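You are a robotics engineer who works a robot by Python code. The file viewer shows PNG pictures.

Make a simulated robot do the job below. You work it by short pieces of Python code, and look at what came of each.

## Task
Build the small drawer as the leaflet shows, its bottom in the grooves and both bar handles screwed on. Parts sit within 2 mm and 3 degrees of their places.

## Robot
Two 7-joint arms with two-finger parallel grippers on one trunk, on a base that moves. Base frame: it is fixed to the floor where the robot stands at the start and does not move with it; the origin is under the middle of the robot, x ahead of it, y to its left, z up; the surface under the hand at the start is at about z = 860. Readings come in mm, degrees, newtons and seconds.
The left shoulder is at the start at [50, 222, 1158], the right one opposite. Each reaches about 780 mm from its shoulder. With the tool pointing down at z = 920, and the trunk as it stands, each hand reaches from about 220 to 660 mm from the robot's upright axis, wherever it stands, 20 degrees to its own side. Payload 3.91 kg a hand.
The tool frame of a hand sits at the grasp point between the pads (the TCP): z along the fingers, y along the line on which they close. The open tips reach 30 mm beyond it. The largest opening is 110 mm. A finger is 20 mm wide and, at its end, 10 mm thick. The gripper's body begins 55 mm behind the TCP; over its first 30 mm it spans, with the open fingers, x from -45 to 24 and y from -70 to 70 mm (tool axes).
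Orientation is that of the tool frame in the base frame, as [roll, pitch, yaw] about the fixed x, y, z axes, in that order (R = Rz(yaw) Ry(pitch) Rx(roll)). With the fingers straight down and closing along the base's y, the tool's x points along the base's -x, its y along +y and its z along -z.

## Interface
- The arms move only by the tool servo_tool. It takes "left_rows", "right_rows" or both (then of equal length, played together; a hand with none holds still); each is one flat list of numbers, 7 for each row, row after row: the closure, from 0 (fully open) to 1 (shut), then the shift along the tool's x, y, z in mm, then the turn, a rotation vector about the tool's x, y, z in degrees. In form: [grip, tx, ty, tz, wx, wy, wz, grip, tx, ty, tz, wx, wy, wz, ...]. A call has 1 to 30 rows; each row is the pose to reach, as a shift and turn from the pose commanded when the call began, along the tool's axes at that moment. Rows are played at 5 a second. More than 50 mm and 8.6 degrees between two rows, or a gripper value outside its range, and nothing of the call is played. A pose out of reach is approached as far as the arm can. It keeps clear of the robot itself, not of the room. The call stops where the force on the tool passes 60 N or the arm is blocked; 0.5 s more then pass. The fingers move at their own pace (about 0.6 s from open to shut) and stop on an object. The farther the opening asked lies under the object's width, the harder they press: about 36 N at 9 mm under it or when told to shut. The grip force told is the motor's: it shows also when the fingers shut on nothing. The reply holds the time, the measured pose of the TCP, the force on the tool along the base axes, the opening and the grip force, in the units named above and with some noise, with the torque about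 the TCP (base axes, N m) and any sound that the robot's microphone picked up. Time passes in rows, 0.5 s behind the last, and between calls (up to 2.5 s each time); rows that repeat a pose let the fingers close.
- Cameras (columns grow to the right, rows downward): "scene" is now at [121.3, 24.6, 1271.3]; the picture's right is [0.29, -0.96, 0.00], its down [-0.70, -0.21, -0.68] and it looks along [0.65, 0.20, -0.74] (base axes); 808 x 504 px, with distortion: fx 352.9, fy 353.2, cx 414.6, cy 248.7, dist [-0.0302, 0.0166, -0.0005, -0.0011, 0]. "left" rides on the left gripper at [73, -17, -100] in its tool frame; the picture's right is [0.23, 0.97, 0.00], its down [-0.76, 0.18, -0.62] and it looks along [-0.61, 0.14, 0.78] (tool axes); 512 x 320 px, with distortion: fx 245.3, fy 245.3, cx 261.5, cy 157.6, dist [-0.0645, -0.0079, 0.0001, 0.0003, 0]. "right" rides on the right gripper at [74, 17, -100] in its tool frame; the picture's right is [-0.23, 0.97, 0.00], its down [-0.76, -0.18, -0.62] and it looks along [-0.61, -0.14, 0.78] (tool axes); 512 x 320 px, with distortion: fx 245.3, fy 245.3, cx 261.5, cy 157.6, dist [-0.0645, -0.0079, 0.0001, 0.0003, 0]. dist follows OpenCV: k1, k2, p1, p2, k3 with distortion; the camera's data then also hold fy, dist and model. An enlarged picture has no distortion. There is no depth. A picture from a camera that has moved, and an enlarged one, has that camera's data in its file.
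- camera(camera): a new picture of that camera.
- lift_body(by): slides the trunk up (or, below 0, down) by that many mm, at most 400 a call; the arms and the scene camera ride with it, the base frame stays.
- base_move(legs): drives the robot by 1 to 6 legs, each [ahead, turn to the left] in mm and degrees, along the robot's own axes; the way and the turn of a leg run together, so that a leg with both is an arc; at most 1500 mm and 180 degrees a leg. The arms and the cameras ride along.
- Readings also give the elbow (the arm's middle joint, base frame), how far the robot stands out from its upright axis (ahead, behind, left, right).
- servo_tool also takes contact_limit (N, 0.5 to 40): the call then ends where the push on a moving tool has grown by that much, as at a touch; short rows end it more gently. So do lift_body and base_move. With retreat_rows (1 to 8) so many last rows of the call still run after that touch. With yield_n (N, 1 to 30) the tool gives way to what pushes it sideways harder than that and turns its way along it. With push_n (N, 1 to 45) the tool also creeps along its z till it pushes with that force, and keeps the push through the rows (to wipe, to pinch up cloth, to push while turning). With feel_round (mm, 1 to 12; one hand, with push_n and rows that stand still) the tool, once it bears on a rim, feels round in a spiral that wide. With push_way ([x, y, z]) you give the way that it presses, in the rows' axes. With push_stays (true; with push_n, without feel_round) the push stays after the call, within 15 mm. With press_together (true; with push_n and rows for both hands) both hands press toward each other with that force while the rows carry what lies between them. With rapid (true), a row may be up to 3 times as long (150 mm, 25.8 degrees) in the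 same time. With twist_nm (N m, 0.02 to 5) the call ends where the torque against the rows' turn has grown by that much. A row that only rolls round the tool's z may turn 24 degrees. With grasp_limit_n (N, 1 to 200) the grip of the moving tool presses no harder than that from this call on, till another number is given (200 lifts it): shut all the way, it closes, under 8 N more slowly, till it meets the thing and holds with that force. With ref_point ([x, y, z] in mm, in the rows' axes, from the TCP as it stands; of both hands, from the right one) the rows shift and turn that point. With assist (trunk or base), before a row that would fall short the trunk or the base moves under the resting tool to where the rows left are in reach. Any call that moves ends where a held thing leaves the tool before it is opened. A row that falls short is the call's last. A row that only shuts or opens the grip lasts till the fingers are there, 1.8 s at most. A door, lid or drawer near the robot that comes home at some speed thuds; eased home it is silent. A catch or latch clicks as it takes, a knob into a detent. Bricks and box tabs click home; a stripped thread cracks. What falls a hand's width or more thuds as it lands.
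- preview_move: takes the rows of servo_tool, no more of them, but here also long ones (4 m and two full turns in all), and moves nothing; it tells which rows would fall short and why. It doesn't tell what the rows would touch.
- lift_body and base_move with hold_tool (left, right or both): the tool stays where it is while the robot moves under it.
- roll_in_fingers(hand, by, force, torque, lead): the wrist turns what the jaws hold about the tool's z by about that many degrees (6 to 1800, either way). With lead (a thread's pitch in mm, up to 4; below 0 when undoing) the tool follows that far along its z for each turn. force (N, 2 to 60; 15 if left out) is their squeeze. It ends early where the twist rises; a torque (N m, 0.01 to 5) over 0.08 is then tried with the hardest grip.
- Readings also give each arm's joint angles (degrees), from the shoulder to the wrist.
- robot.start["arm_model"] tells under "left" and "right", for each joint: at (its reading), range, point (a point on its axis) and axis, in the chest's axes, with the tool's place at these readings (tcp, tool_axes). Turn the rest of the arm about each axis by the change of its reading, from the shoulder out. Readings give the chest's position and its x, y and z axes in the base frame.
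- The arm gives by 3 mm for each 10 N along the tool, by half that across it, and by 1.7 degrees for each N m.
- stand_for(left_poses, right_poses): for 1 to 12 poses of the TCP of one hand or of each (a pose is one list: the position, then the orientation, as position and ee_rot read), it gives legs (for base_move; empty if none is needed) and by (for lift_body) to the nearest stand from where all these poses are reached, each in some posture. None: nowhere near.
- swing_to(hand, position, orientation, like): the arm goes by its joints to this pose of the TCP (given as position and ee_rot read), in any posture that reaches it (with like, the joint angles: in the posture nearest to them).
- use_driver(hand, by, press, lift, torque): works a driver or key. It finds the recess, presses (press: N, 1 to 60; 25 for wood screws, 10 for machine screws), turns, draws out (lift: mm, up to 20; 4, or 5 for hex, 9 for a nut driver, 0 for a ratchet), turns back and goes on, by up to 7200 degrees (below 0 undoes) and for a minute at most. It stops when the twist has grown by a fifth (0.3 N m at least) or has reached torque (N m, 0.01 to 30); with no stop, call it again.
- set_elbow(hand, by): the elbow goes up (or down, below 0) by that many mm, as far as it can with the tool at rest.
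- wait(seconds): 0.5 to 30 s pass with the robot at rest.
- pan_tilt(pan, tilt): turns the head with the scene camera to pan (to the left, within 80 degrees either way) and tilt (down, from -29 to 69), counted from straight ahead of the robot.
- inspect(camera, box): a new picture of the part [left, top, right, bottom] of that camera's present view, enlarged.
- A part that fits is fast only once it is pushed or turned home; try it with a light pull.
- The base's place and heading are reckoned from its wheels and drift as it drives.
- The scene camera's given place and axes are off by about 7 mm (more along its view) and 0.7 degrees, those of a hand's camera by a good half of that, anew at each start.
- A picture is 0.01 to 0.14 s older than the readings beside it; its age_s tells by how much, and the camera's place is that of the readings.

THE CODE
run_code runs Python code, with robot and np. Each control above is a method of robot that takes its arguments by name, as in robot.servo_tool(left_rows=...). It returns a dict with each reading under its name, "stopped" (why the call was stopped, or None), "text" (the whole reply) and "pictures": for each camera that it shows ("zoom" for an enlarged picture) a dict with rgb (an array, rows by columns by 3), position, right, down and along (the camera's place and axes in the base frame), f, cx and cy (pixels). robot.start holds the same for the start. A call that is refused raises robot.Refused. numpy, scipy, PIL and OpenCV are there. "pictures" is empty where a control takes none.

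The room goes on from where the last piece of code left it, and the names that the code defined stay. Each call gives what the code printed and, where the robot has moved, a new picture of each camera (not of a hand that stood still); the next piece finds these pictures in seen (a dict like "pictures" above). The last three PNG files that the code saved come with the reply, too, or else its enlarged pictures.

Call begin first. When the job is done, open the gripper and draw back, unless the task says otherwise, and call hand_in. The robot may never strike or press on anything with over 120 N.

Request:
begin()

```text
The code runs in /workdir/runs/start0.
t: 0.0
left_position: [398.0, 63.0, 1161.5]
left_ee_rot: [179.9, 0.1, -179.9]
left_force: [0.3, 1.5, -0.2]
left_torque: [0.03, 0.01, 0.0]
left_gripper_width: 110.3
left_grasp_force: 0.0
left_joint angles: [125.3, 23.7, -98.2, 93.8, 122.4, -94.4, 69.1]
left_elbow: [278.5, 322.3, 1315.1]
right_position: [353.2, -303.8, 1079.3]
right_ee_rot: [180.0, 0.0, 180.0]
right_force: [0.1, -0.3, 0.4]
right_torque: [-0.04, 0.01, 0.0]
right_gripper_width: 110.1
right_grasp_force: 0.1
right_joint angles: [77.8, 68.2, -52.3, 118.7, -80.8, 115.2, -129.0]
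right_elbow: [175.0, -493.2, 1142.5]
trunk travel left (down, up): [-400.0, 82.0]
robot x, y, heading: [2.6, -3.0, -0.1]
stands out: [444.0, 293.0, 386.0, 563.0]
chest position: [0.1, -1.1, 1158.7]
chest axes: [[1.0, 0.0, 0.0], [0.0, 1.0, 0.0], [0.0, 0.0, 1.0]]
head pan, tilt: [16.8, 47.3]
at 0 s; pictures: scene, right, left
```

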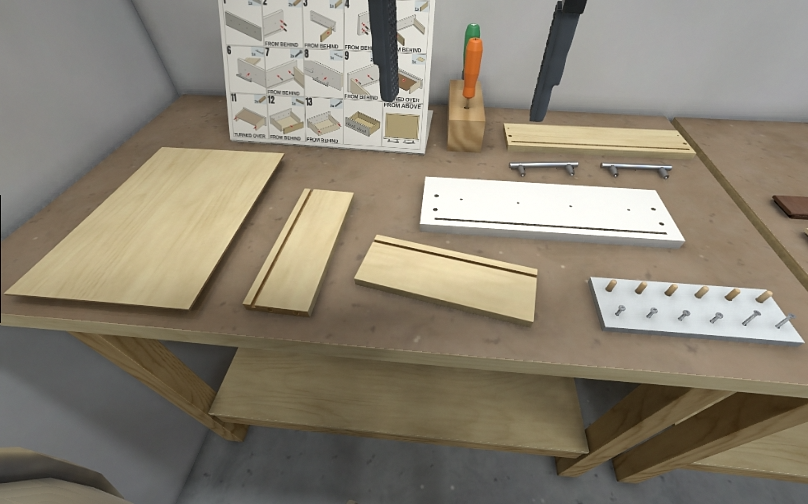

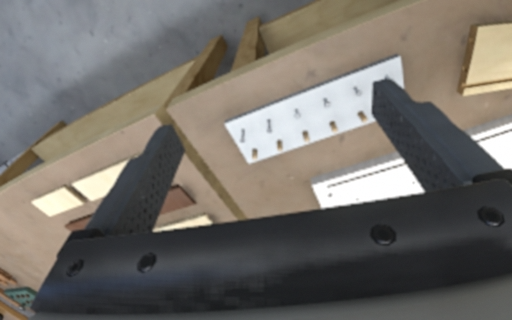

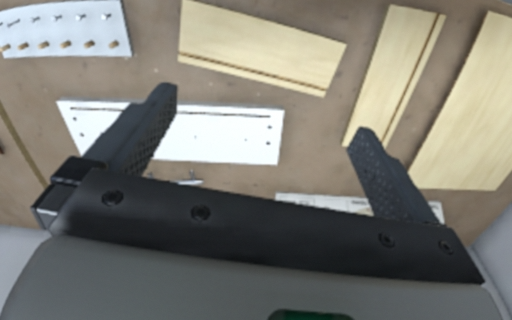

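```python
print(robot.start.keys())
for k,v in robot.start.items():
    if k not in('pictures','text'): print(k, v)
p=robot.start['pictures']['scene']
print({k:v for k,v in p.items() if k!='rgb'})
r=robot.inspect(camera='scene', box=[210,0,450,160])
print(r['text'])
```

```text
dict_keys(['stopped', 'text', 't', 'left_position', 'left_ee_rot', 'left_force', 'left_torque', 'left_gripper_width', 'left_grasp_force', 'left_joint angles', 'left_elbow', 'right_position', 'right_ee_rot', 'right_force', 'right_torque', 'right_gripper_width', 'right_grasp_force', 'right_joint angles', 'right_elbow', 'trunk travel left (down, up)', 'robot x, y, heading', 'stands out', 'chest position', 'chest axes', 'head pan, tilt', 'pictures', 'arm_model'])
stopped None
t 0.0
left_position [398.0, 63.0, 1161.5]
left_ee_rot [179.9, 0.1, -179.9]
left_force [0.3, 1.5, -0.2]
left_torque [0.03, 0.01, 0.0]
left_gripper_width 110.3
left_grasp_force 0.0
left_joint angles [125.3, 23.7, -98.2, 93.8, 122.4, -94.4, 69.1]
left_elbow [278.5, 322.3, 1315.1]
right_position [353.2, -303.8, 1079.3]
right_ee_rot [180.0, 0.0, 180.0]
right_force [0.1, -0.3, 0.4]
right_torque [-0.04, 0.01, 0.0]
right_gripper_width 110.1
right_grasp_force 0.1
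right_joint angles [77.8, 68.2, -52.3, 118.7, -80.8, 115.2, -129.0]
right_elbow [175.0, -493.2, 1142.5]
trunk travel left (down, up) [-400.0, 82.0]
robot x, y, heading [2.6, -3.0, -0.1]
stands out [444.0, 293.0, 386.0, 563.0]
chest position [0.1, -1.1, 1158.7]
chest axes [[1.0, 0.0, 0.0], [0.0, 1.0, 0.0], [0.0, 0.0, 1.0]]
head pan, tilt [16.8, 47.3]
arm_model {'left': {'at': [125.3, 23.74, -98.25, 93.82, 122.44, -94.39, 69.1], 'range': [[-66.0, 170.0], [-23.0, 147.0], [-147.0, 147.0], [2.0, 144.0], [-164.0, 164.0], [-115.0, 115.0], [-172.0, 172.0]], 'point': [[50.0, 157.8, 0.0], [50.0, 222.2, 0.0], [116.7, 258.2, 47.2], [280.5, 323.9, 159.7], [328.9, 245.0, 177.6], [398.9, 62.7, 192.8], [398.9, 62.7, 137.8]], 'axis': [[0.0, -1.0, 0.0], [-0.5779, 0.0, 0.8161], [-0.7471, -0.4026, -0.529], [0.5248, 0.1313, -0.8411], [-0.3574, 0.9307, -0.0777], [-0.9335, -0.3585, -0.0006], [-0.001, 0.0008, 1.0]], 'slides': [False, False, False, False, False, False, False], 'tcp': [399.0, 62.5, 2.8], 'tool_axes': [[-1.0, -0.0019, -0.001], [-0.0019, 1.0, -0.0008], [0.001, -0.0008, -1.0]]}, 'right': {'at': [77.8, 68.22, -52.29, 118.7, -80.83, 115.16, -128.95], 'range': [[-66.0, 170.0], [-23.0, 147.0], [-147.0, 147.0], [2.0, 144.0], [-164.0, 164.0], [-115.0, 115.0], [-172.0, 172.0]], 'point': [[50.0, -157.8, 0.0], [50.0, -222.2, 0.0], [82.4, -305.1, -7.0], [174.9, -492.7, -14.5], [241.8, -441.4, 27.6], [353.3, -303.6, 111.0], [353.3, -303.6, 56.0]], 'axis': [[0.0, -1.0, 0.0], [-0.2113, 0.0, -0.9774], [0.3627, -0.9286, -0.0784], [-0.388, -0.227, 0.8933], [0.5691, 0.7034, 0.4259], [-0.7776, 0.6288, 0.0005], [0.0001, 0.0009, -1.0]], 'slides': [False, False, False, False, False, False, False], 'tcp': [353.3, -303.4, -79.0], 'tool_axes': [[-1.0, 0.0001, -0.0001], [0.0001, 1.0, 0.0009], [0.0001, 0.0009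, -1.0]]}}
{'position': array([ 121.3,   24.6, 1271.3]), 'right': array([ 0.2891, -0.9573,  0.    ]), 'down': array([-0.7039, -0.2126, -0.6778]), 'along': array([ 0.6488,  0.196 , -0.7353]), 'f': 352.9, 'cx': 414.6, 'cy': 248.7, 'fy': 353.2, 'dist': array([-0.0302,  0.0166, -0.0005, -0.0011,  0.    ]), 'model': 'radial', 'age_s': 0.026}
3.12 times; it has an f, cx and cy of its own
at 0 s; pictures: 002_zoom.png
```

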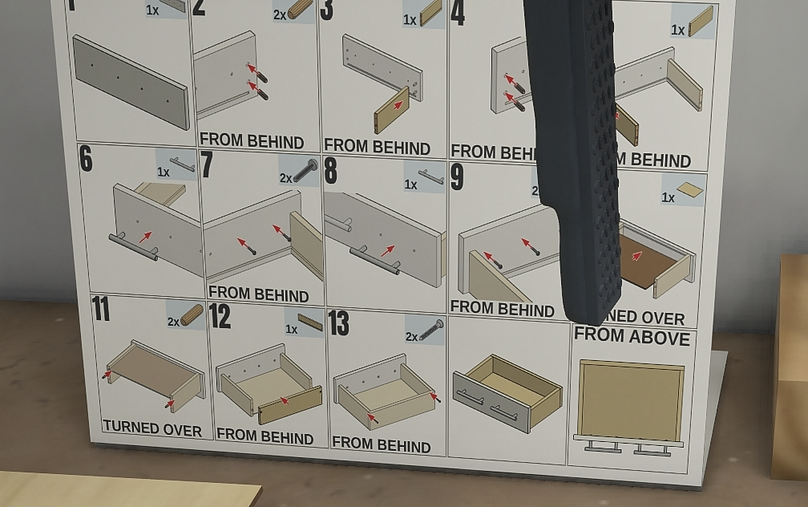

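```python
import numpy as np, cv2, time
from scipy.spatial.transform import Rotation as Rot
from PIL import Image
np.set_printoptions(precision=2, suppress=True, linewidth=150)
S={'last':robot.start}
GR={'left':0.0,'right':0.0}
def R_of(e): return Rot.from_euler('xyz',e,degrees=True).as_matrix()
def e_of(R): return Rot.from_matrix(R).as_euler('xyz',degrees=True)
def upd(r):
    for k,v in r.items():
        if k not in ('pictures',): S.setdefault('st',{})[k]=v
    S['last']=r
    return r
upd(robot.start)
def pose(h):
    st=S['st']; return np.array(st[h+'_position'],float), R_of(st[h+'_ee_rot'])
def brief(r,h=None):
    out=[f"t={r.get('t')} stopped={r.get('stopped')}"]
    for a in ([h] if h else ['left','right']):
        if a+'_position' in r:
            out.append(f"{a}: p={r[a+'_position']} e={r[a+'_ee_rot']} F={r[a+'_force']} T={r[a+'_torque']} w={r[a+'_gripper_width']} g={r[a+'_grasp_force']}")
    print('\n  '.join(out))
def rows_to(h,p,R=None,grip=None,step=40,astep=7,n=None,hold=0):
    p0,R0=pose(h)
    if R is None: R=R0
    g=GR[h] if grip is None else grip
    d=R0.T@(np.array(p,float)-p0); w=Rot.from_matrix(R0.T@R).as_rotvec(degrees=True)
    if n is None: n=int(max(1,np.ceil(np.linalg.norm(d)/step),np.ceil(np.linalg.norm(w)/astep)))
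    rows=[]
    for i in range(1,n+1): rows+= [g,*(d*i/n),*(w*i/n)]
    for i in range(hold): rows+=[g,*d,*w]
    return [float(x) for x in rows]
def go(h,p,R=None,grip=None,step=40,astep=7,n=None,hold=0,quiet=False,**kw):
    rows=rows_to(h,p,R,grip,step,astep,n,hold)
    if grip is not None: GR[h]=grip
    r=upd(robot.servo_tool(**{h+'_rows':rows},**kw))
    if not quiet: brief(r,h)
    return r
r=go('left',[330,300,1160])
print(r['text'])
r=upd(robot.pan_tilt(pan=20,tilt=30))
print(r['text']); print(r['pictures'].keys())
```

```text
t=1.9 stopped=None
  left: p=[332.1, 297.7, 1159.6] e=[-179.8, 0.1, -179.9] F=[-0.2, -0.5, 0.8] T=[0.06, 0.0, -0.03] w=110.3 g=0.1
t: 1.9
left_position: [332.1, 297.7, 1159.6]
left_ee_rot: [-179.8, 0.1, -179.9]
left_force: [-0.2, -0.5, 0.8]
left_torque: [0.06, 0.0, -0.03]
left_gripper_width: 110.3
left_grasp_force: 0.1
left_joint angles: [131.7, 68.6, -99.0, 115.0, 117.2, -110.0, 50.1]
left_elbow: [148.7, 493.7, 1240.7]
right_position: [353.3, -304.0, 1079.1]
right_ee_rot: [180.0, 0.0, 180.0]
right_force: [-0.1, 0.1, -1.5]
right_torque: [-0.03, 0.05, 0.01]
right_gripper_width: 110.1
right_grasp_force: 0.1
right_joint angles: [77.7, 68.3, -52.3, 118.8, -80.9, 115.0, -129.0]
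right_elbow: [173.5, -492.7, 1142.8]
left joints allow a turn about the tool's z of: [220.0, -120.0]
trunk travel left (down, up): [-400.0, 82.0]
robot x, y, heading: [2.6, -3.0, -0.1]
stands out: [401.0, 293.0, 557.0, 563.0]
chest position: [-0.4, 0.4, 1158.4]
chest axes: [[1.0, -0.0001, -0.0002], [0.0001, 1.0, 0.0002], [0.0002, -0.0002, 1.0]]
head pan, tilt: [16.8, 47.3]
t: 3.1
left_position: [333.1, 298.1, 1159.3]
left_ee_rot: [180.0, -0.1, -179.9]
left_force: [0.6, -0.5, -0.7]
left_torque: [0.0, -0.01, 0.0]
left_gripper_width: 110.3
left_grasp_force: 0.0
left_joint angles: [131.7, 68.4, -99.1, 114.9, 117.2, -110.0, 50.3]
left_elbow: [147.0, 491.7, 1242.9]
right_position: [353.2, -303.8, 1079.4]
right_ee_rot: [180.0, 0.0, 180.0]
right_force: [-0.1, 0.2, 1.2]
right_torque: [0.0, -0.04, 0.0]
right_gripper_width: 110.1
right_grasp_force: 0.1
right_joint angles: [77.7, 68.3, -52.3, 118.8, -80.9, 115.0, -129.0]
right_elbow: [176.1, -492.5, 1145.1]
trunk travel left (down, up): [-400.0, 82.0]
robot x, y, heading: [2.6, -3.0, -0.1]
stands out: [401.0, 293.0, 556.0, 563.0]
chest position: [-0.5, 0.6, 1158.4]
chest axes: [[1.0, 0.0, 0.0], [0.0, 1.0, 0.0], [0.0, 0.0, 1.0]]
head pan, tilt: [19.9, 29.9]
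dict_keys([])
at 3 s; pictures: scene, left
```

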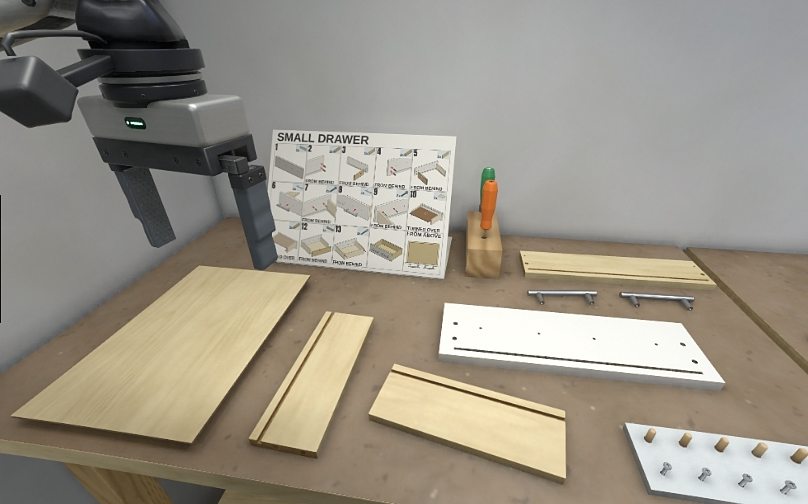

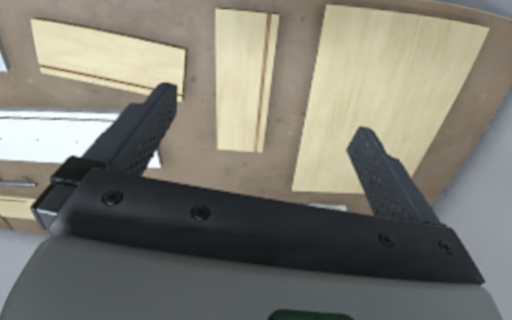

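```python
def zoom(cam,box,name=None):
    r=robot.inspect(camera=cam,box=[int(b) for b in box]); z=r['pictures']['zoom']
    if name: Image.fromarray(z['rgb']).save(name+'.png')
    return z
go('left',[300,340,1200])
z=zoom('scene',[265,125,375,200],'a')
z=zoom('scene',[345,130,465,205],'b')
z=zoom('scene',[265,178,385,275],'c')
```

```text
t=4.0 stopped=None
  left: p=[297.6, 341.6, 1198.9] e=[-179.7, 0.0, -180.0] F=[0.3, -0.9, 0.6] T=[-0.01, -0.01, -0.04] w=110.3 g=0.1
at 4 s; pictures: scene, left, a.png, b.png, c.png
```

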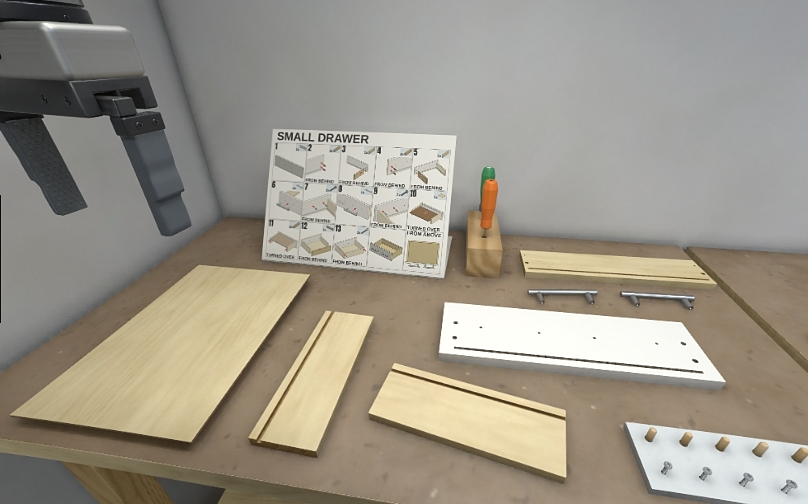

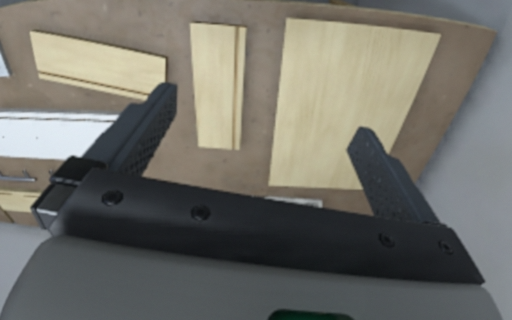

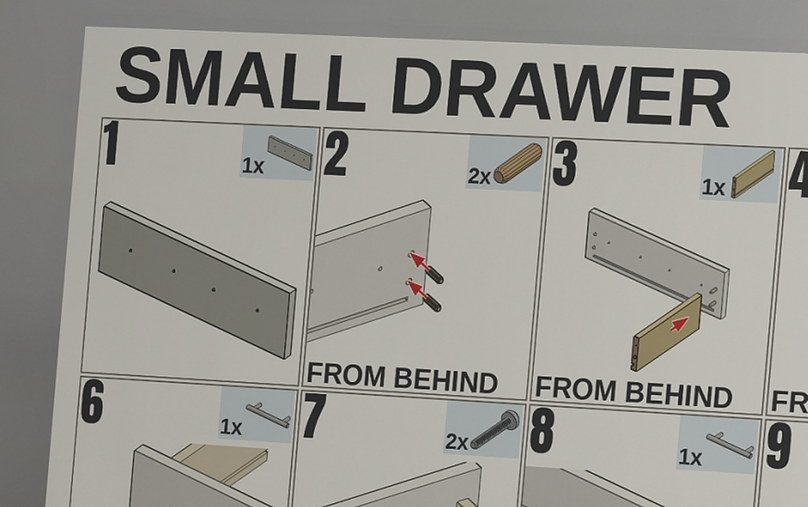

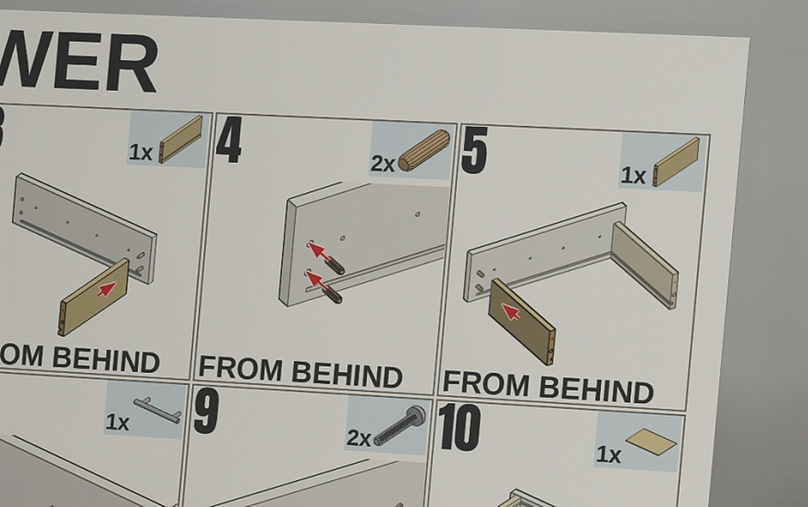

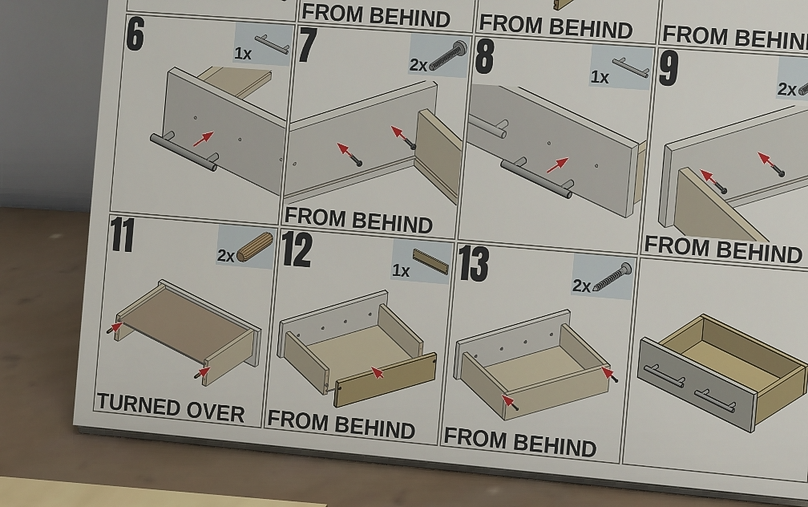

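```python
z=zoom('scene',[360,185,460,278],'a')
z=zoom('scene',[262,215,372,275],'b')
z=zoom('scene',[440,155,730,320],'c')
```

```text
at 4 s; pictures: a.png, b.png, c.png
```

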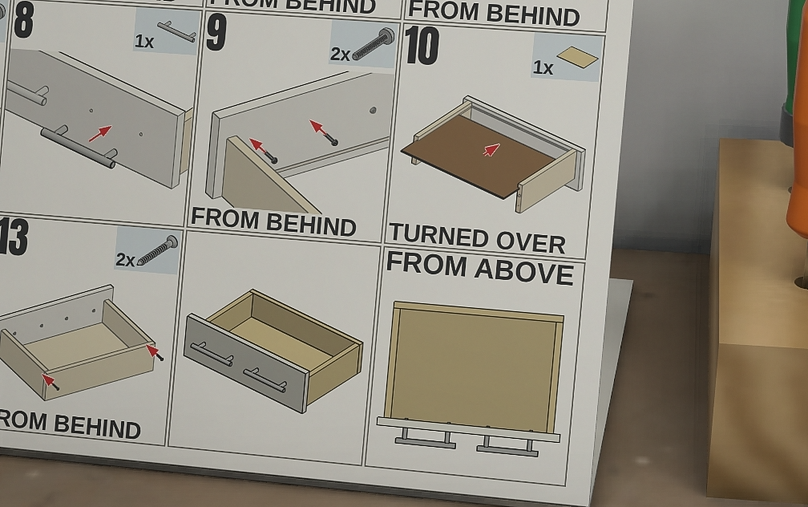

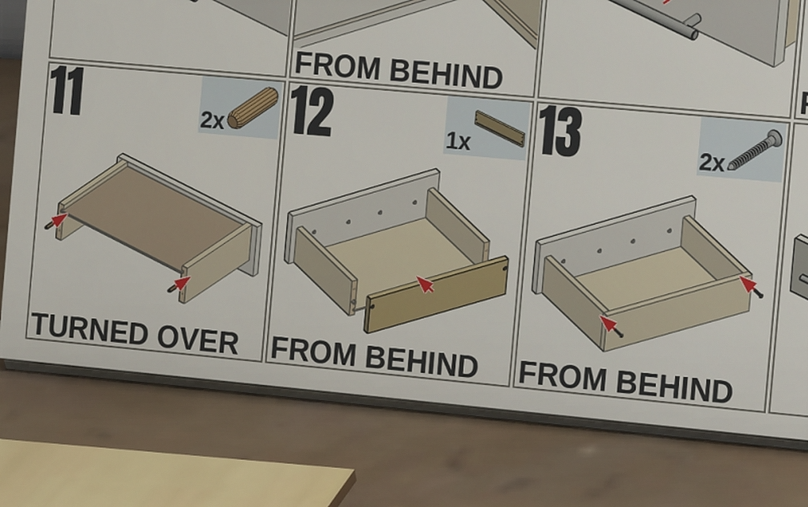

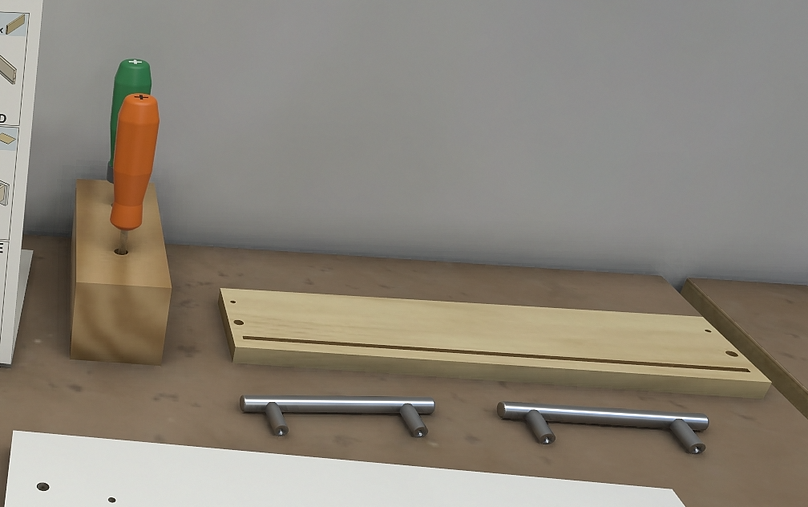

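```python
go('right',[280,-380,1200])
r=upd(robot.pan_tilt(pan=-35,tilt=40))
p=robot.camera(camera='scene')['pictures']['scene']; Image.fromarray(p['rgb']).save('a.png')
r=upd(robot.pan_tilt(pan=-10,tilt=50))
```

```text
t=6.0 stopped=None
  right: p=[295.2, -367.8, 1177.6] e=[180.0, 0.0, 180.0] F=[0.1, 0.5, 0.6] T=[-0.01, -0.01, -0.03] w=110.1 g=0.0
at 9 s; pictures: scene, right, a.png
```

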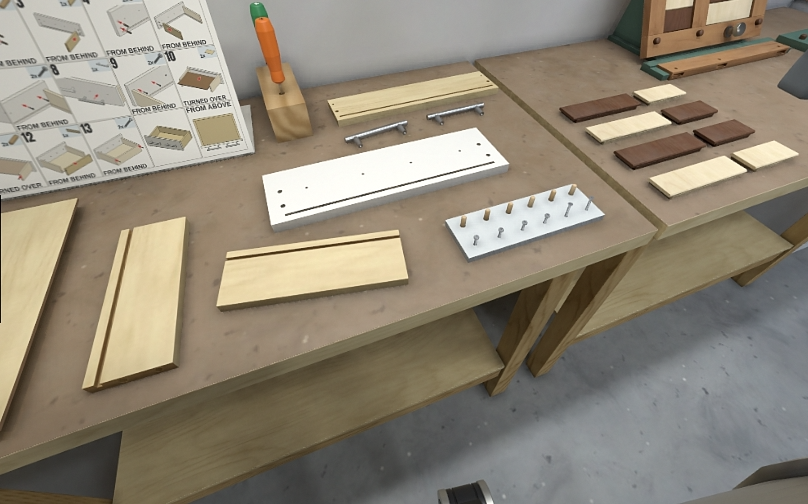

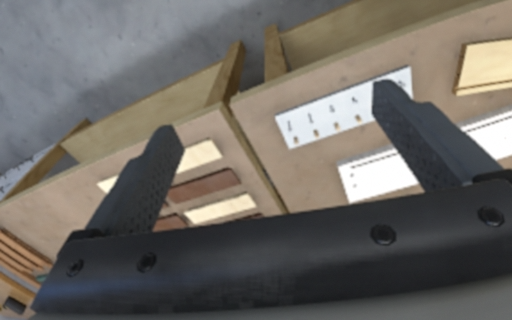

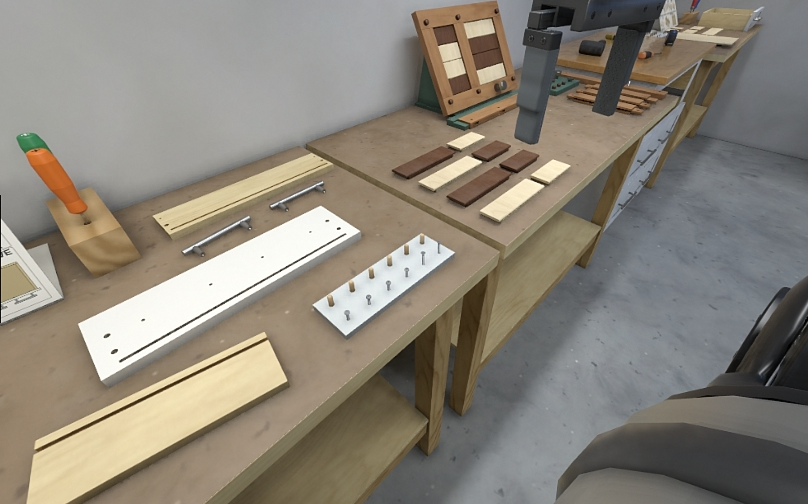

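```python
print(S['last']['text'])
def Kd(p):
    K=np.array([[p['f'],0,p['cx']],[0,p.get('fy',p['f']),p['cy']],[0,0,1.]])
    d=np.array(p.get('dist',np.zeros(5)),float) if p.get('dist',None) is not None else np.zeros(5)
    return K,d
def camR(p):
    M=np.stack([p['right'],p['down'],p['along']],1).astype(float)
    U,_,Vt=np.linalg.svd(M); return U@Vt
def ray(p,uv):
    K,d=Kd(p); uv=np.array(uv,float).reshape(-1,1,2)
    n=cv2.undistortPointsIter(uv,K,d,None,None,(cv2.TERM_CRITERIA_COUNT|cv2.TERM_CRITERIA_EPS,50,1e-9)).reshape(-1,2)
    v=np.c_[n,np.ones(len(n))]@camR(p).T
    return v/np.linalg.norm(v,axis=1,keepdims=True)
def onz(p,uv,z):
    v=ray(p,uv); o=np.array(p['position'],float)
    t=(np.asarray(z)-o[2])/v[:,2]; P=o+v*t[:,None]
    return P[0] if len(P)==1 else P
def proj(p,P):
    K,d=Kd(p); P=np.array(P,float).reshape(-1,3)
    c=(P-np.array(p['position']))@camR(p)
    uv,_=cv2.projectPoints(c.reshape(-1,1,3),np.zeros(3),np.zeros(3),K,d)
    uv=uv.reshape(-1,2)
    return uv[0] if len(uv)==1 else uv
def ortho(p,x0,x1,y0,y1,z,s=1.0,grid=50):
    # up = +x, left = +y
    H=int((x1-x0)*s);W=int((y1-y0)*s)
    xs=x1-(np.arange(H)+.5)/s; ys=y1-(np.arange(W)+.5)/s
    X,Y=np.meshgrid(xs,ys,indexing='ij')
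    P=np.stack([X,Y,np.full_like(X,z)],-1).reshape(-1,3)
    uv=proj(p,P).reshape(H,W,2).astype(np.float32)
    im=cv2.remap(p['rgb'],uv[...,0],uv[...,1],cv2.INTER_CUBIC)
    im=np.ascontiguousarray(im)
    if grid:
        for x in np.arange(np.ceil(x0/grid)*grid,x1,grid):
            r_=int((x1-x)*s); cv2.line(im,(0,r_),(8,r_),(255,0,0),1); cv2.putText(im,str(int(x)),(10,r_+4),0,0.35,(255,0,0),1)
        for y in np.arange(np.ceil(y0/grid)*grid,y1,grid):
            c_=int((y1-y)*s); cv2.line(im,(c_,0),(c_,8),(255,0,0),1); cv2.putText(im,str(int(y)),(c_-10,20),0,0.35,(255,0,0),1)
        for x in np.arange(np.ceil(x0/grid)*grid,x1,grid):
            for y in np.arange(np.ceil(y0/grid)*grid,y1,grid):
                cv2.circle(im,(int((y1-y)*s),int((x1-x)*s)),1,(255,0,0),-1)
    return im
def save(im,name): Image.fromarray(np.ascontiguousarray(im)).save(name+'.png')
def cam(c='scene'): return robot.camera(camera=c)['pictures'][c]
r=upd(robot.pan_tilt(pan=14,tilt=46))
p=cam(); P0=p
save(ortho(p,100,1050,-550,800,860,0.9),'a')
```

```text
t: 8.9
left_position: [297.9, 341.7, 1198.9]
left_ee_rot: [-179.9, 0.1, -179.9]
left_force: [-0.5, 0.3, 0.7]
left_torque: [0.01, -0.01, -0.01]
left_gripper_width: 110.3
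left_grasp_force: 0.0
left_joint angles: [159.6, 72.0, -120.9, 112.2, 122.9, -115.6, 42.2]
left_elbow: [98.0, 501.4, 1254.9]
right_position: [295.3, -367.8, 1177.4]
right_ee_rot: [180.0, 0.0, 180.0]
right_force: [-0.9, -0.5, -0.1]
right_torque: [-0.03, -0.03, -0.01]
right_gripper_width: 110.1
right_grasp_force: 0.1
right_joint angles: [169.9, 76.6, -134.0, 113.8, -61.0, 115.2, -142.9]
right_elbow: [80.3, -507.8, 1236.6]
trunk travel left (down, up): [-400.0, 82.0]
robot x, y, heading: [2.6, -3.0, -0.1]
stands out: [346.0, 293.0, 568.0, 575.0]
chest position: [0.3, 0.6, 1157.5]
chest axes: [[1.0, 0.0, 0.0], [0.0, 1.0, 0.0], [0.0, 0.0, 1.0]]
head pan, tilt: [-9.9, 50.0]
at 10 s; pictures: scene, a.png
```

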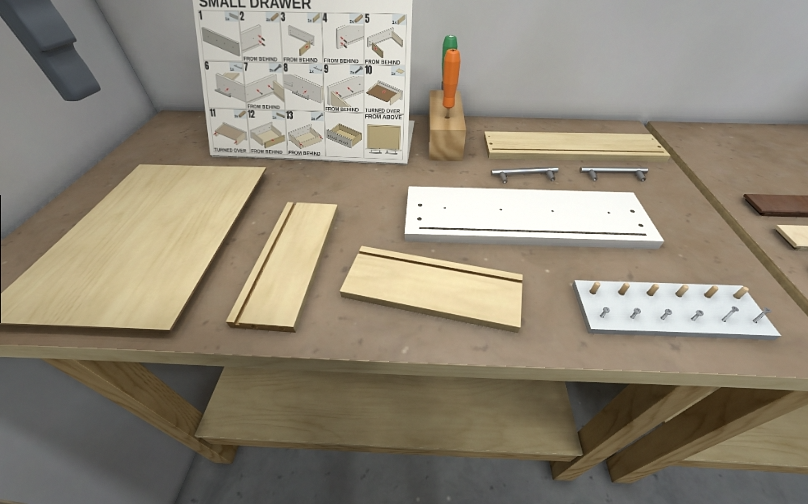

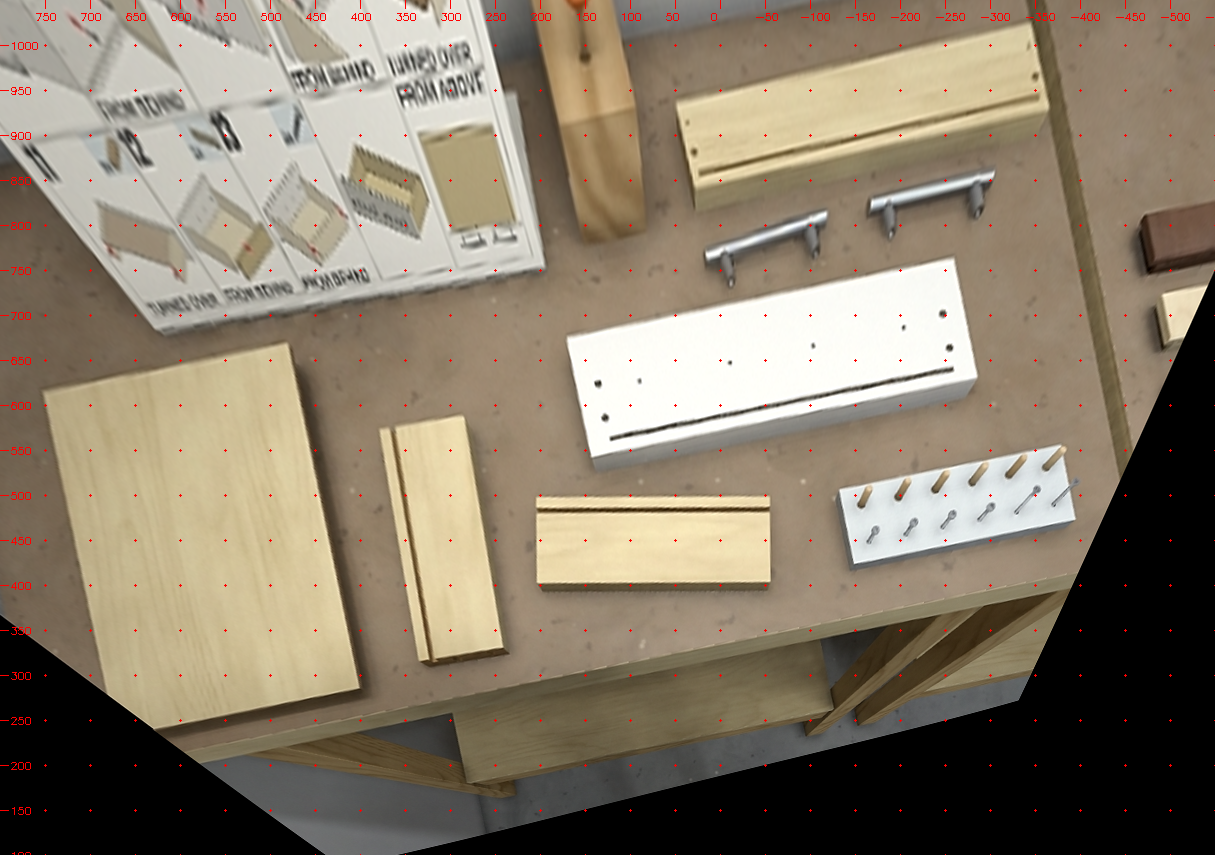

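```python
z=zoom('scene',[565,260,790,350],'a')
z=zoom('scene',[215,280,315,342],'b')
z=zoom('scene',[395,150,675,260],'c')
```

```text
at 10 s; pictures: a.png, b.png, c.png
```

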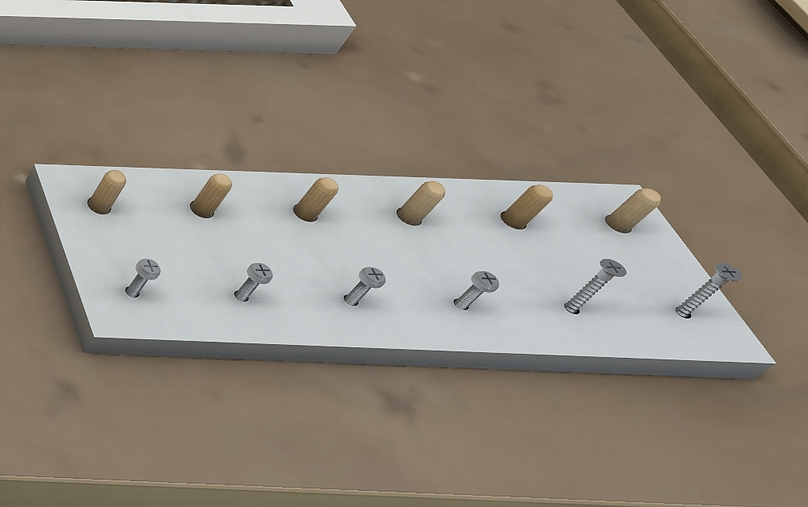

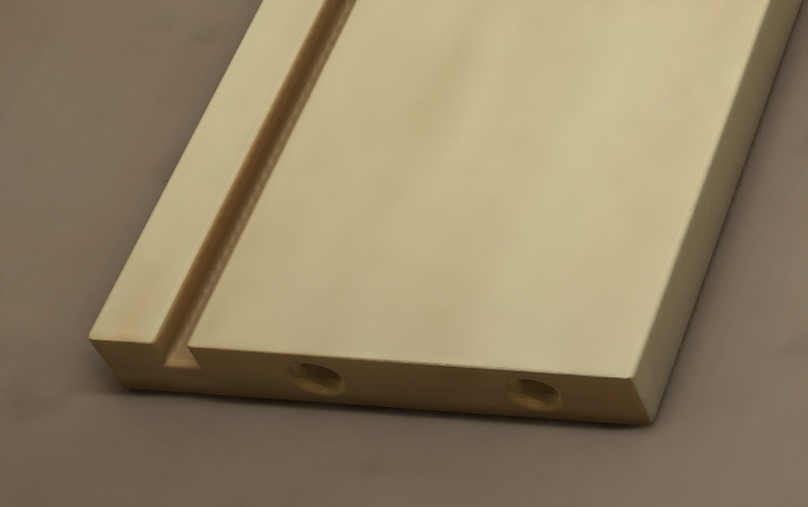

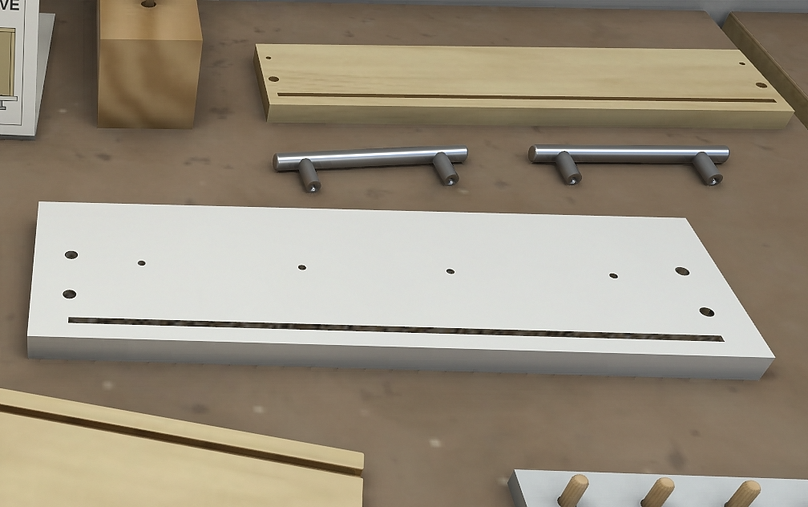

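```python
z=zoom('scene',[400,25,510,165],'a')
r=upd(robot.pan_tilt(pan=50,tilt=55))
save(cam()['rgb'],'b')
r=upd(robot.pan_tilt(pan=0,tilt=69))
save(cam()['rgb'],'c')
r=upd(robot.pan_tilt(pan=78,tilt=30))
```

```text
at 15 s; pictures: scene, a.png, b.png, c.png
```

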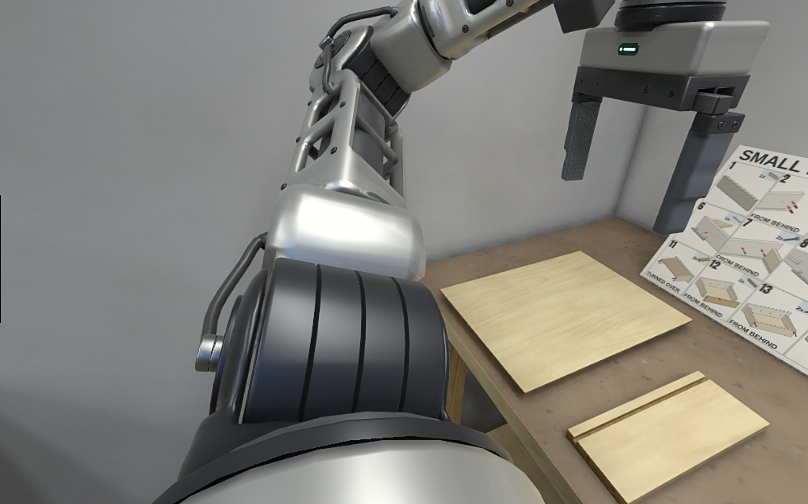

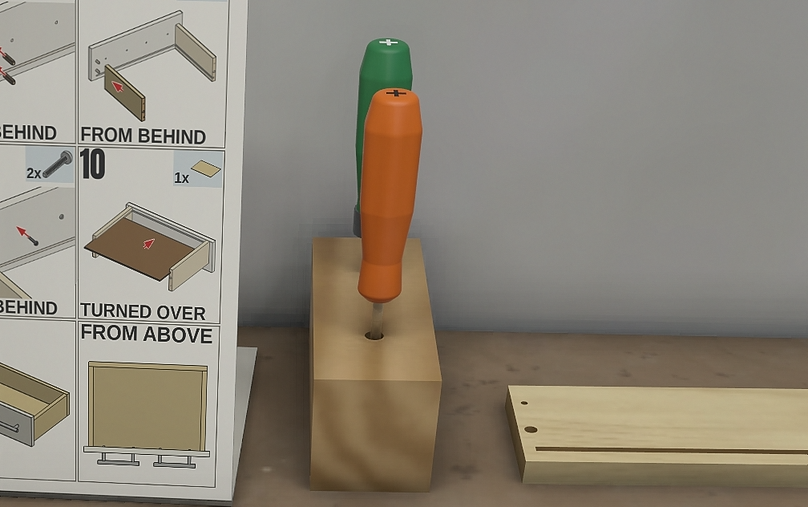

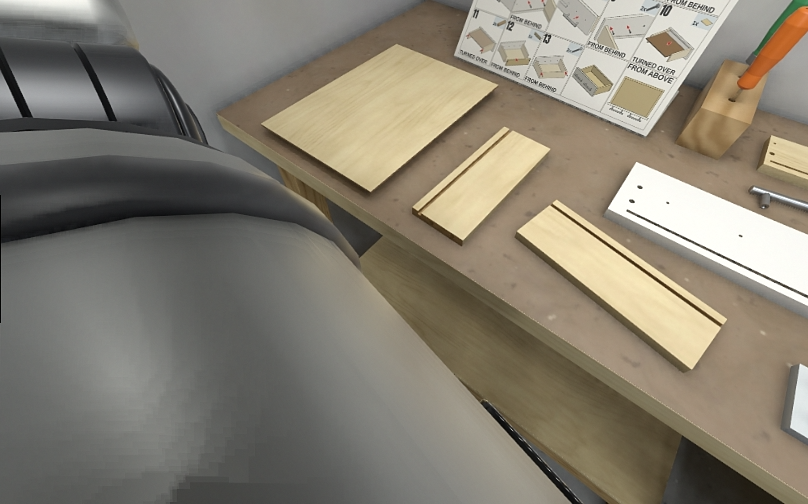

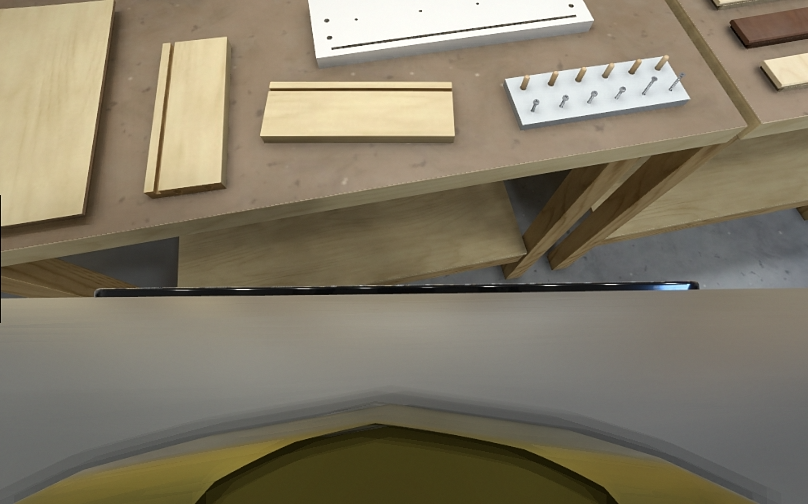

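```python
r=upd(robot.pan_tilt(pan=0,tilt=48))
r=upd(robot.base_move(legs=[[0,11]]))
print(r['text'])
def Rz(a): return Rot.from_euler('z',a,degrees=True).as_matrix()
def Rx(a): return Rot.from_euler('x',a,degrees=True).as_matrix()
def Ry(a): return Rot.from_euler('y',a,degrees=True).as_matrix()
DOWN=np.diag([-1.,1,-1])
TH=11.0
def B(X,Y,Z): return Rz(TH)@np.array([X,Y,Z],float)
def toB(p): return np.array(p,float)@Rz(TH)
def RD(yaw=0,pitch=0,roll=0):
    # tool down; pitch>0 leans fingers forward (away from camera side); yaw about vertical, relative to bench
    return Rz(TH+yaw)@Ry(-pitch)@Rx(roll)@DOWN
r=go('right',B(520,-230,1020),RD(0,10))
z=zoom('right',[150,30,390,180],'a')
print({k:v for k,v in z.items() if k!='rgb'}, z['rgb'].shape)
```

```text
t: 18.3
left_position: [226.4, 392.9, 1198.9]
left_ee_rot: [-179.9, 0.1, -168.7]
left_force: [-0.3, 0.4, 0.6]
left_torque: [0.01, -0.02, 0.0]
left_gripper_width: 110.3
left_grasp_force: 0.1
left_joint angles: [159.5, 72.0, -120.8, 112.2, 122.9, -115.6, 42.2]
left_elbow: [-2.0, 508.6, 1254.7]
right_position: [359.0, -305.1, 1177.0]
right_ee_rot: [179.9, 0.0, -168.9]
right_force: [-0.1, -0.2, 1.0]
right_torque: [0.04, -0.02, 0.01]
right_gripper_width: 110.1
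right_grasp_force: 0.2
right_joint angles: [169.8, 76.6, -133.9, 113.7, -61.1, 115.3, -143.0]
right_elbow: [173.5, -483.8, 1233.5]
trunk travel left (down, up): [-399.0, 83.0]
robot x, y, heading: [-1.6, 2.1, 11.2]
stands out: [346.0, 293.0, 568.0, 576.0]
chest position: [0.3, 0.5, 1157.5]
chest axes: [[0.9813, 0.1923, 0.0], [-0.1923, 0.9813, 0.0002], [0.0, -0.0002, 1.0]]
head pan, tilt: [0.0, 48.0]
t=20.3 stopped=None
  right: p=[553.1, -125.3, 1019.1] e=[-179.9, 9.6, -169.0] F=[-0.2, -0.6, 0.7] T=[0.02, -0.01, -0.02] w=110.1 g=0.1
{'position': array([ 462.7, -124.7, 1104.9]), 'right': array([0.03, 1.  , 0.03]), 'down': array([ 0.67, -0.05,  0.74]), 'along': array([ 0.74, -0.  , -0.67]), 'f': 503.4, 'cx': 237.1, 'cy': 272.9, 'age_s': 0.044} (320, 512, 3)
at 20 s; pictures: scene, right, left, a.png
```

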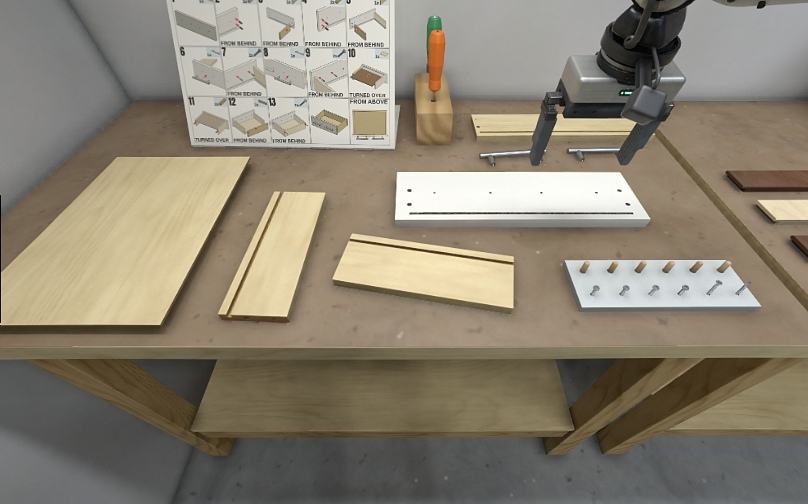

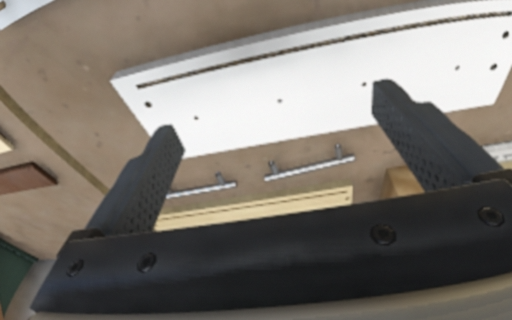

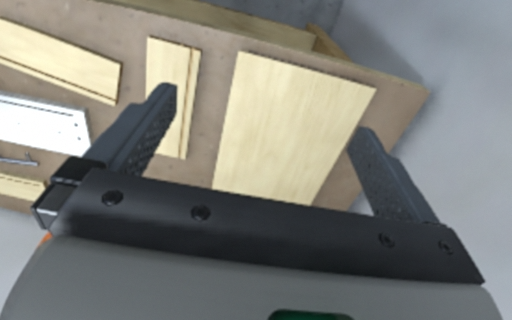

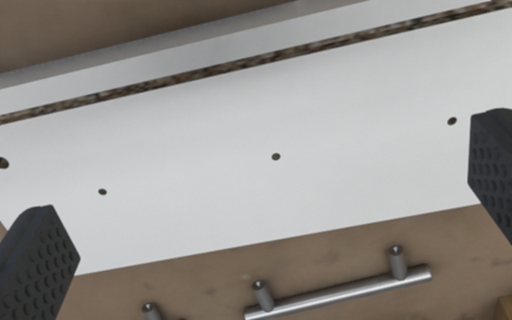

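```python
import copy
def strip(p): return {k:v for k,v in p.items() if k!='rgb'}
SZ={'scene':(808,504),'left':(512,320),'right':(512,320)}
def zoom_at(c,p,P,k=5.0,name=None):
    # p: current full picture of camera c ; P: 3D point
    u,v=proj(p,P); W,H=SZ[c]; w,h=W/k/2,H/k/2
    if not(0<=u<W and 0<=v<H): return None
    l=int(np.clip(u-w,0,W-2*w-1)); t=int(np.clip(v-h,0,H-2*h-1))
    return zoom(c,[l,t,l+int(2*w),t+int(2*h)],name)
def blob(z,uv,rad,search=None,dark=True):
    g=cv2.cvtColor(z['rgb'],cv2.COLOR_RGB2GRAY).astype(float)
    H,W=g.shape; s=int(search or 4*rad+25)
    x0=int(max(0,uv[0]-s));x1=int(min(W,uv[0]+s));y0=int(max(0,uv[1]-s));y1=int(min(H,uv[1]+s))
    if x1-x0<10 or y1-y0<10: return None
    c=g[y0:y1,x0:x1]; bg=np.percentile(c,75)
    m=(c<bg*0.72).astype(np.uint8)
    m=cv2.morphologyEx(m,cv2.MORPH_CLOSE,np.ones((3,3),np.uint8))
    cs,_=cv2.findContours(m,cv2.RETR_EXTERNAL,cv2.CHAIN_APPROX_NONE)
    best=None
    for k in cs:
        if len(k)<8: continue
        x,y,w,h=cv2.boundingRect(k)
        if x==0 or y==0 or x+w>=c.shape[1] or y+h>=c.shape[0]: continue
        if max(w,h)>3.2*rad+4 or max(w,h)<1.2*rad: continue
        f=np.zeros_like(m); cv2.drawContours(f,[k],-1,1,-1)
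        M=cv2.moments(f); cx,cy=M['m10']/M['m00']+x0,M['m01']/M['m00']+y0
        d=np.hypot(cx-uv[0],cy-uv[1])
        if best is None or d<best[0]: best=(d,np.array([cx,cy]),max(w,h))
    return best
p=cam()
uv=[(409,190),(409,204),(434.5,192.5),(490.5,192.5),(541.5,192.5),(596,192.5),(619,190),(629,204)]
HP=onz(p,uv,876); print(toB(HP))
HR=[4,4,2.3,2.3,2.3,2.3,4,4]
OBS=[]
def collect(c,k=4):
    p=cam(c); n=[]
    for i,P in enumerate(HP):
        z=zoom_at(c,p,P,k)
        if z is None: continue
        u=proj(z,P); rad=HR[i]*z['f']/np.linalg.norm(P-z['position'])
        b=blob(z,u,rad,search=rad+z['f']*0.06)
        if b is not None:
            OBS.append((c,strip(z),b[1],i)); n.append((i,round(b[0],1)))
    print(c,n)
collect('scene',6)
collect('right')
save(np.zeros((4,4,3),np.uint8),'a')
```

```text
[[ 619.05   11.34  876.  ]
 [ 581.4    10.85  876.  ]
 [ 612.24  -33.54  876.  ]
 [ 612.69 -132.19  876.  ]
 [ 613.25 -222.65  876.  ]
 [ 613.96 -320.22  876.  ]
 [ 621.31 -364.44  876.  ]
 [ 583.29 -366.99  876.  ]]
scene [(0, np.float64(3.4)), (1, np.float64(2.5)), (2, np.float64(2.1)), (3, np.float64(1.7)), (4, np.float64(1.6)), (5, np.float64(2.3)), (6, np.float64(3.2)), (7, np.float64(8.6))]
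right [(5, np.float64(57.8))]
at 20 s; pictures: none, as the robot has not moved
```

```python
def mark(p,Ps,sc=2,col=(255,0,0)):
    im=cv2.resize(p['rgb'],None,fx=sc,fy=sc,interpolation=cv2.INTER_CUBIC)
    for i,u in enumerate(np.atleast_2d(proj(p,Ps))):
        if abs(u[0])<5000 and abs(u[1])<5000:
            c=(int((u[0]+.5)*sc),int((u[1]+.5)*sc)); cv2.drawMarker(im,c,col,cv2.MARKER_CROSS,9,1); cv2.putText(im,str(i),(c[0]+5,c[1]-5),0,0.4,col,1)
    return im
OBS=[o for o in OBS if o[0]=='scene' and o[3]!=7]
pr=cam('right')
save(mark(pr,HP),'a')
ps=cam('scene')
def tri(obs):
    A=np.zeros((3,3));b=np.zeros(3)
    for p,uv in obs:
        v=ray(p,uv)[0]; M=np.eye(3)-np.outer(v,v); A+=M; b+=M@p['position']
    return np.linalg.solve(A,b)
for a,b in [((596,192.5),(196.5,118)),((541.5,192.5),(280,101)),((490.5,192.5),(363.5,84)),((434.5,192.5),(457.5,67.5))]:
    print(toB(tri([(ps,a),(pr,b)])))
```

```text
[ 573.13 -299.37  906.77]
[ 585.56 -214.75  893.5 ]
[ 587.91 -128.65  890.43]
[587.61 -33.41 891.1 ]
at 20 s; pictures: a.png
```

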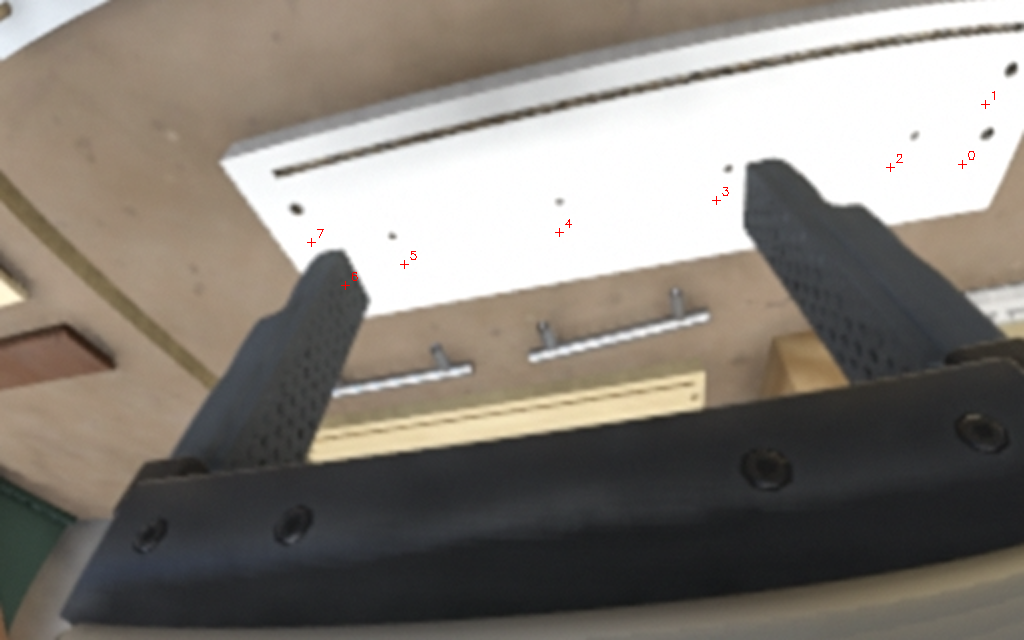

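```python
from scipy.optimize import least_squares
uvr={1:(505.5,34.5),0:(493.5,66.5),2:(457.5,67.5),3:(363.5,84),4:(280,101),5:(196.5,118),7:(148,104.5)}
for i,u in uvr.items(): HP[i]=onz(pr,u,876)
HP[6]=HP[7]+HP[0]-HP[1]
print(toB(HP))
def collect(c,k=4,tol=0.04,corr=None):
    p=cam(c); n=[]
    if corr: p=corr(c,p)
    for i,P in enumerate(HP):
        z=zoom_at(c,p,P,k)
        if z is None: continue
        z2=corr(c,z) if corr else z
        u=proj(z2,P); rad=HR[i]*z['f']/np.linalg.norm(P-z['position'])
        b=blob(z,u,rad,search=rad*1.5+z['f']*tol)
        if b is not None:
            OBS.append((c,strip(z),b[1],i)); n.append((i,round(float(b[0]),1)))
    print(c,n)
collect('right')
for (X,Y,Z,yaw,pit) in [(560,-200,1020,0,0),(570,-300,960,0,0),(570,-100,960,0,5),(560,-180,1000,50,0),(570,-190,990,90,0)]:
    go('right',B(X,Y,Z),RD(yaw,pit),hold=3)
    collect('right')
save(mark(cam('right'),HP),'a')
```

```text
[[ 600.36   19.84  876.  ]
 [ 562.79   19.92  876.  ]
 [ 593.97  -24.86  876.  ]
 [ 592.9  -126.81  876.  ]
 [ 593.19 -218.51  876.  ]
 [ 592.27 -317.94  876.  ]
 [ 597.89 -362.74  876.  ]
 [ 560.33 -362.66  876.  ]]
right [(2, 2.6), (3, 4.0), (4, 0.8), (5, 1.5), (7, 2.1)]
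t=21.3 stopped=None
  right: p=[588.8, -90.7, 1022.0] e=[-180.0, 0.6, -168.9] F=[0.5, -0.5, 0.8] T=[-0.01, 0.01, 0.01] w=110.1 g=0.1
right [(0, 11.3), (2, 12.0), (3, 9.4), (4, 11.5), (5, 11.5), (6, 8.5), (7, 7.8)]
t=22.6 stopped=None
  right: p=[617.1, -185.5, 959.2] e=[-180.0, 0.0, -168.9] F=[-0.1, 0.8, 0.4] T=[0.06, 0.03, 0.01] w=110.1 g=0.1
right [(3, 24.6), (5, 2.1), (6, 1.8), (7, 3.6)]
t=24.4 stopped=None
  right: p=[580.6, 10.9, 960.8] e=[-179.8, 4.7, -169.1] F=[0.7, -0.1, 0.7] T=[-0.01, 0.03, 0.02] w=110.1 g=0.0
right [(3, 37.8), (4, 36.7), (6, 26.7)]
t=26.0 stopped=None
  right: p=[582.1, -43.3, 986.9] e=[-179.5, 1.9, -136.0] F=[1.1, -0.1, -0.1] T=[-0.01, 0.03, 0.0] w=110.1 g=0.1
right [(1, 48.9), (2, 22.4), (3, 29.4), (4, 42.7)]
t=26.7 stopped=None
  right: p=[582.6, -42.9, 988.0] e=[-179.5, 1.8, -134.9] F=[-0.1, -0.3, 0.1] T=[0.01, 0.0, -0.04] w=110.1 g=0.1
right [(1, 37.8), (2, 28.3), (3, 34.2), (4, 45.8)]
at 27 s; pictures: scene, right, a.png
```

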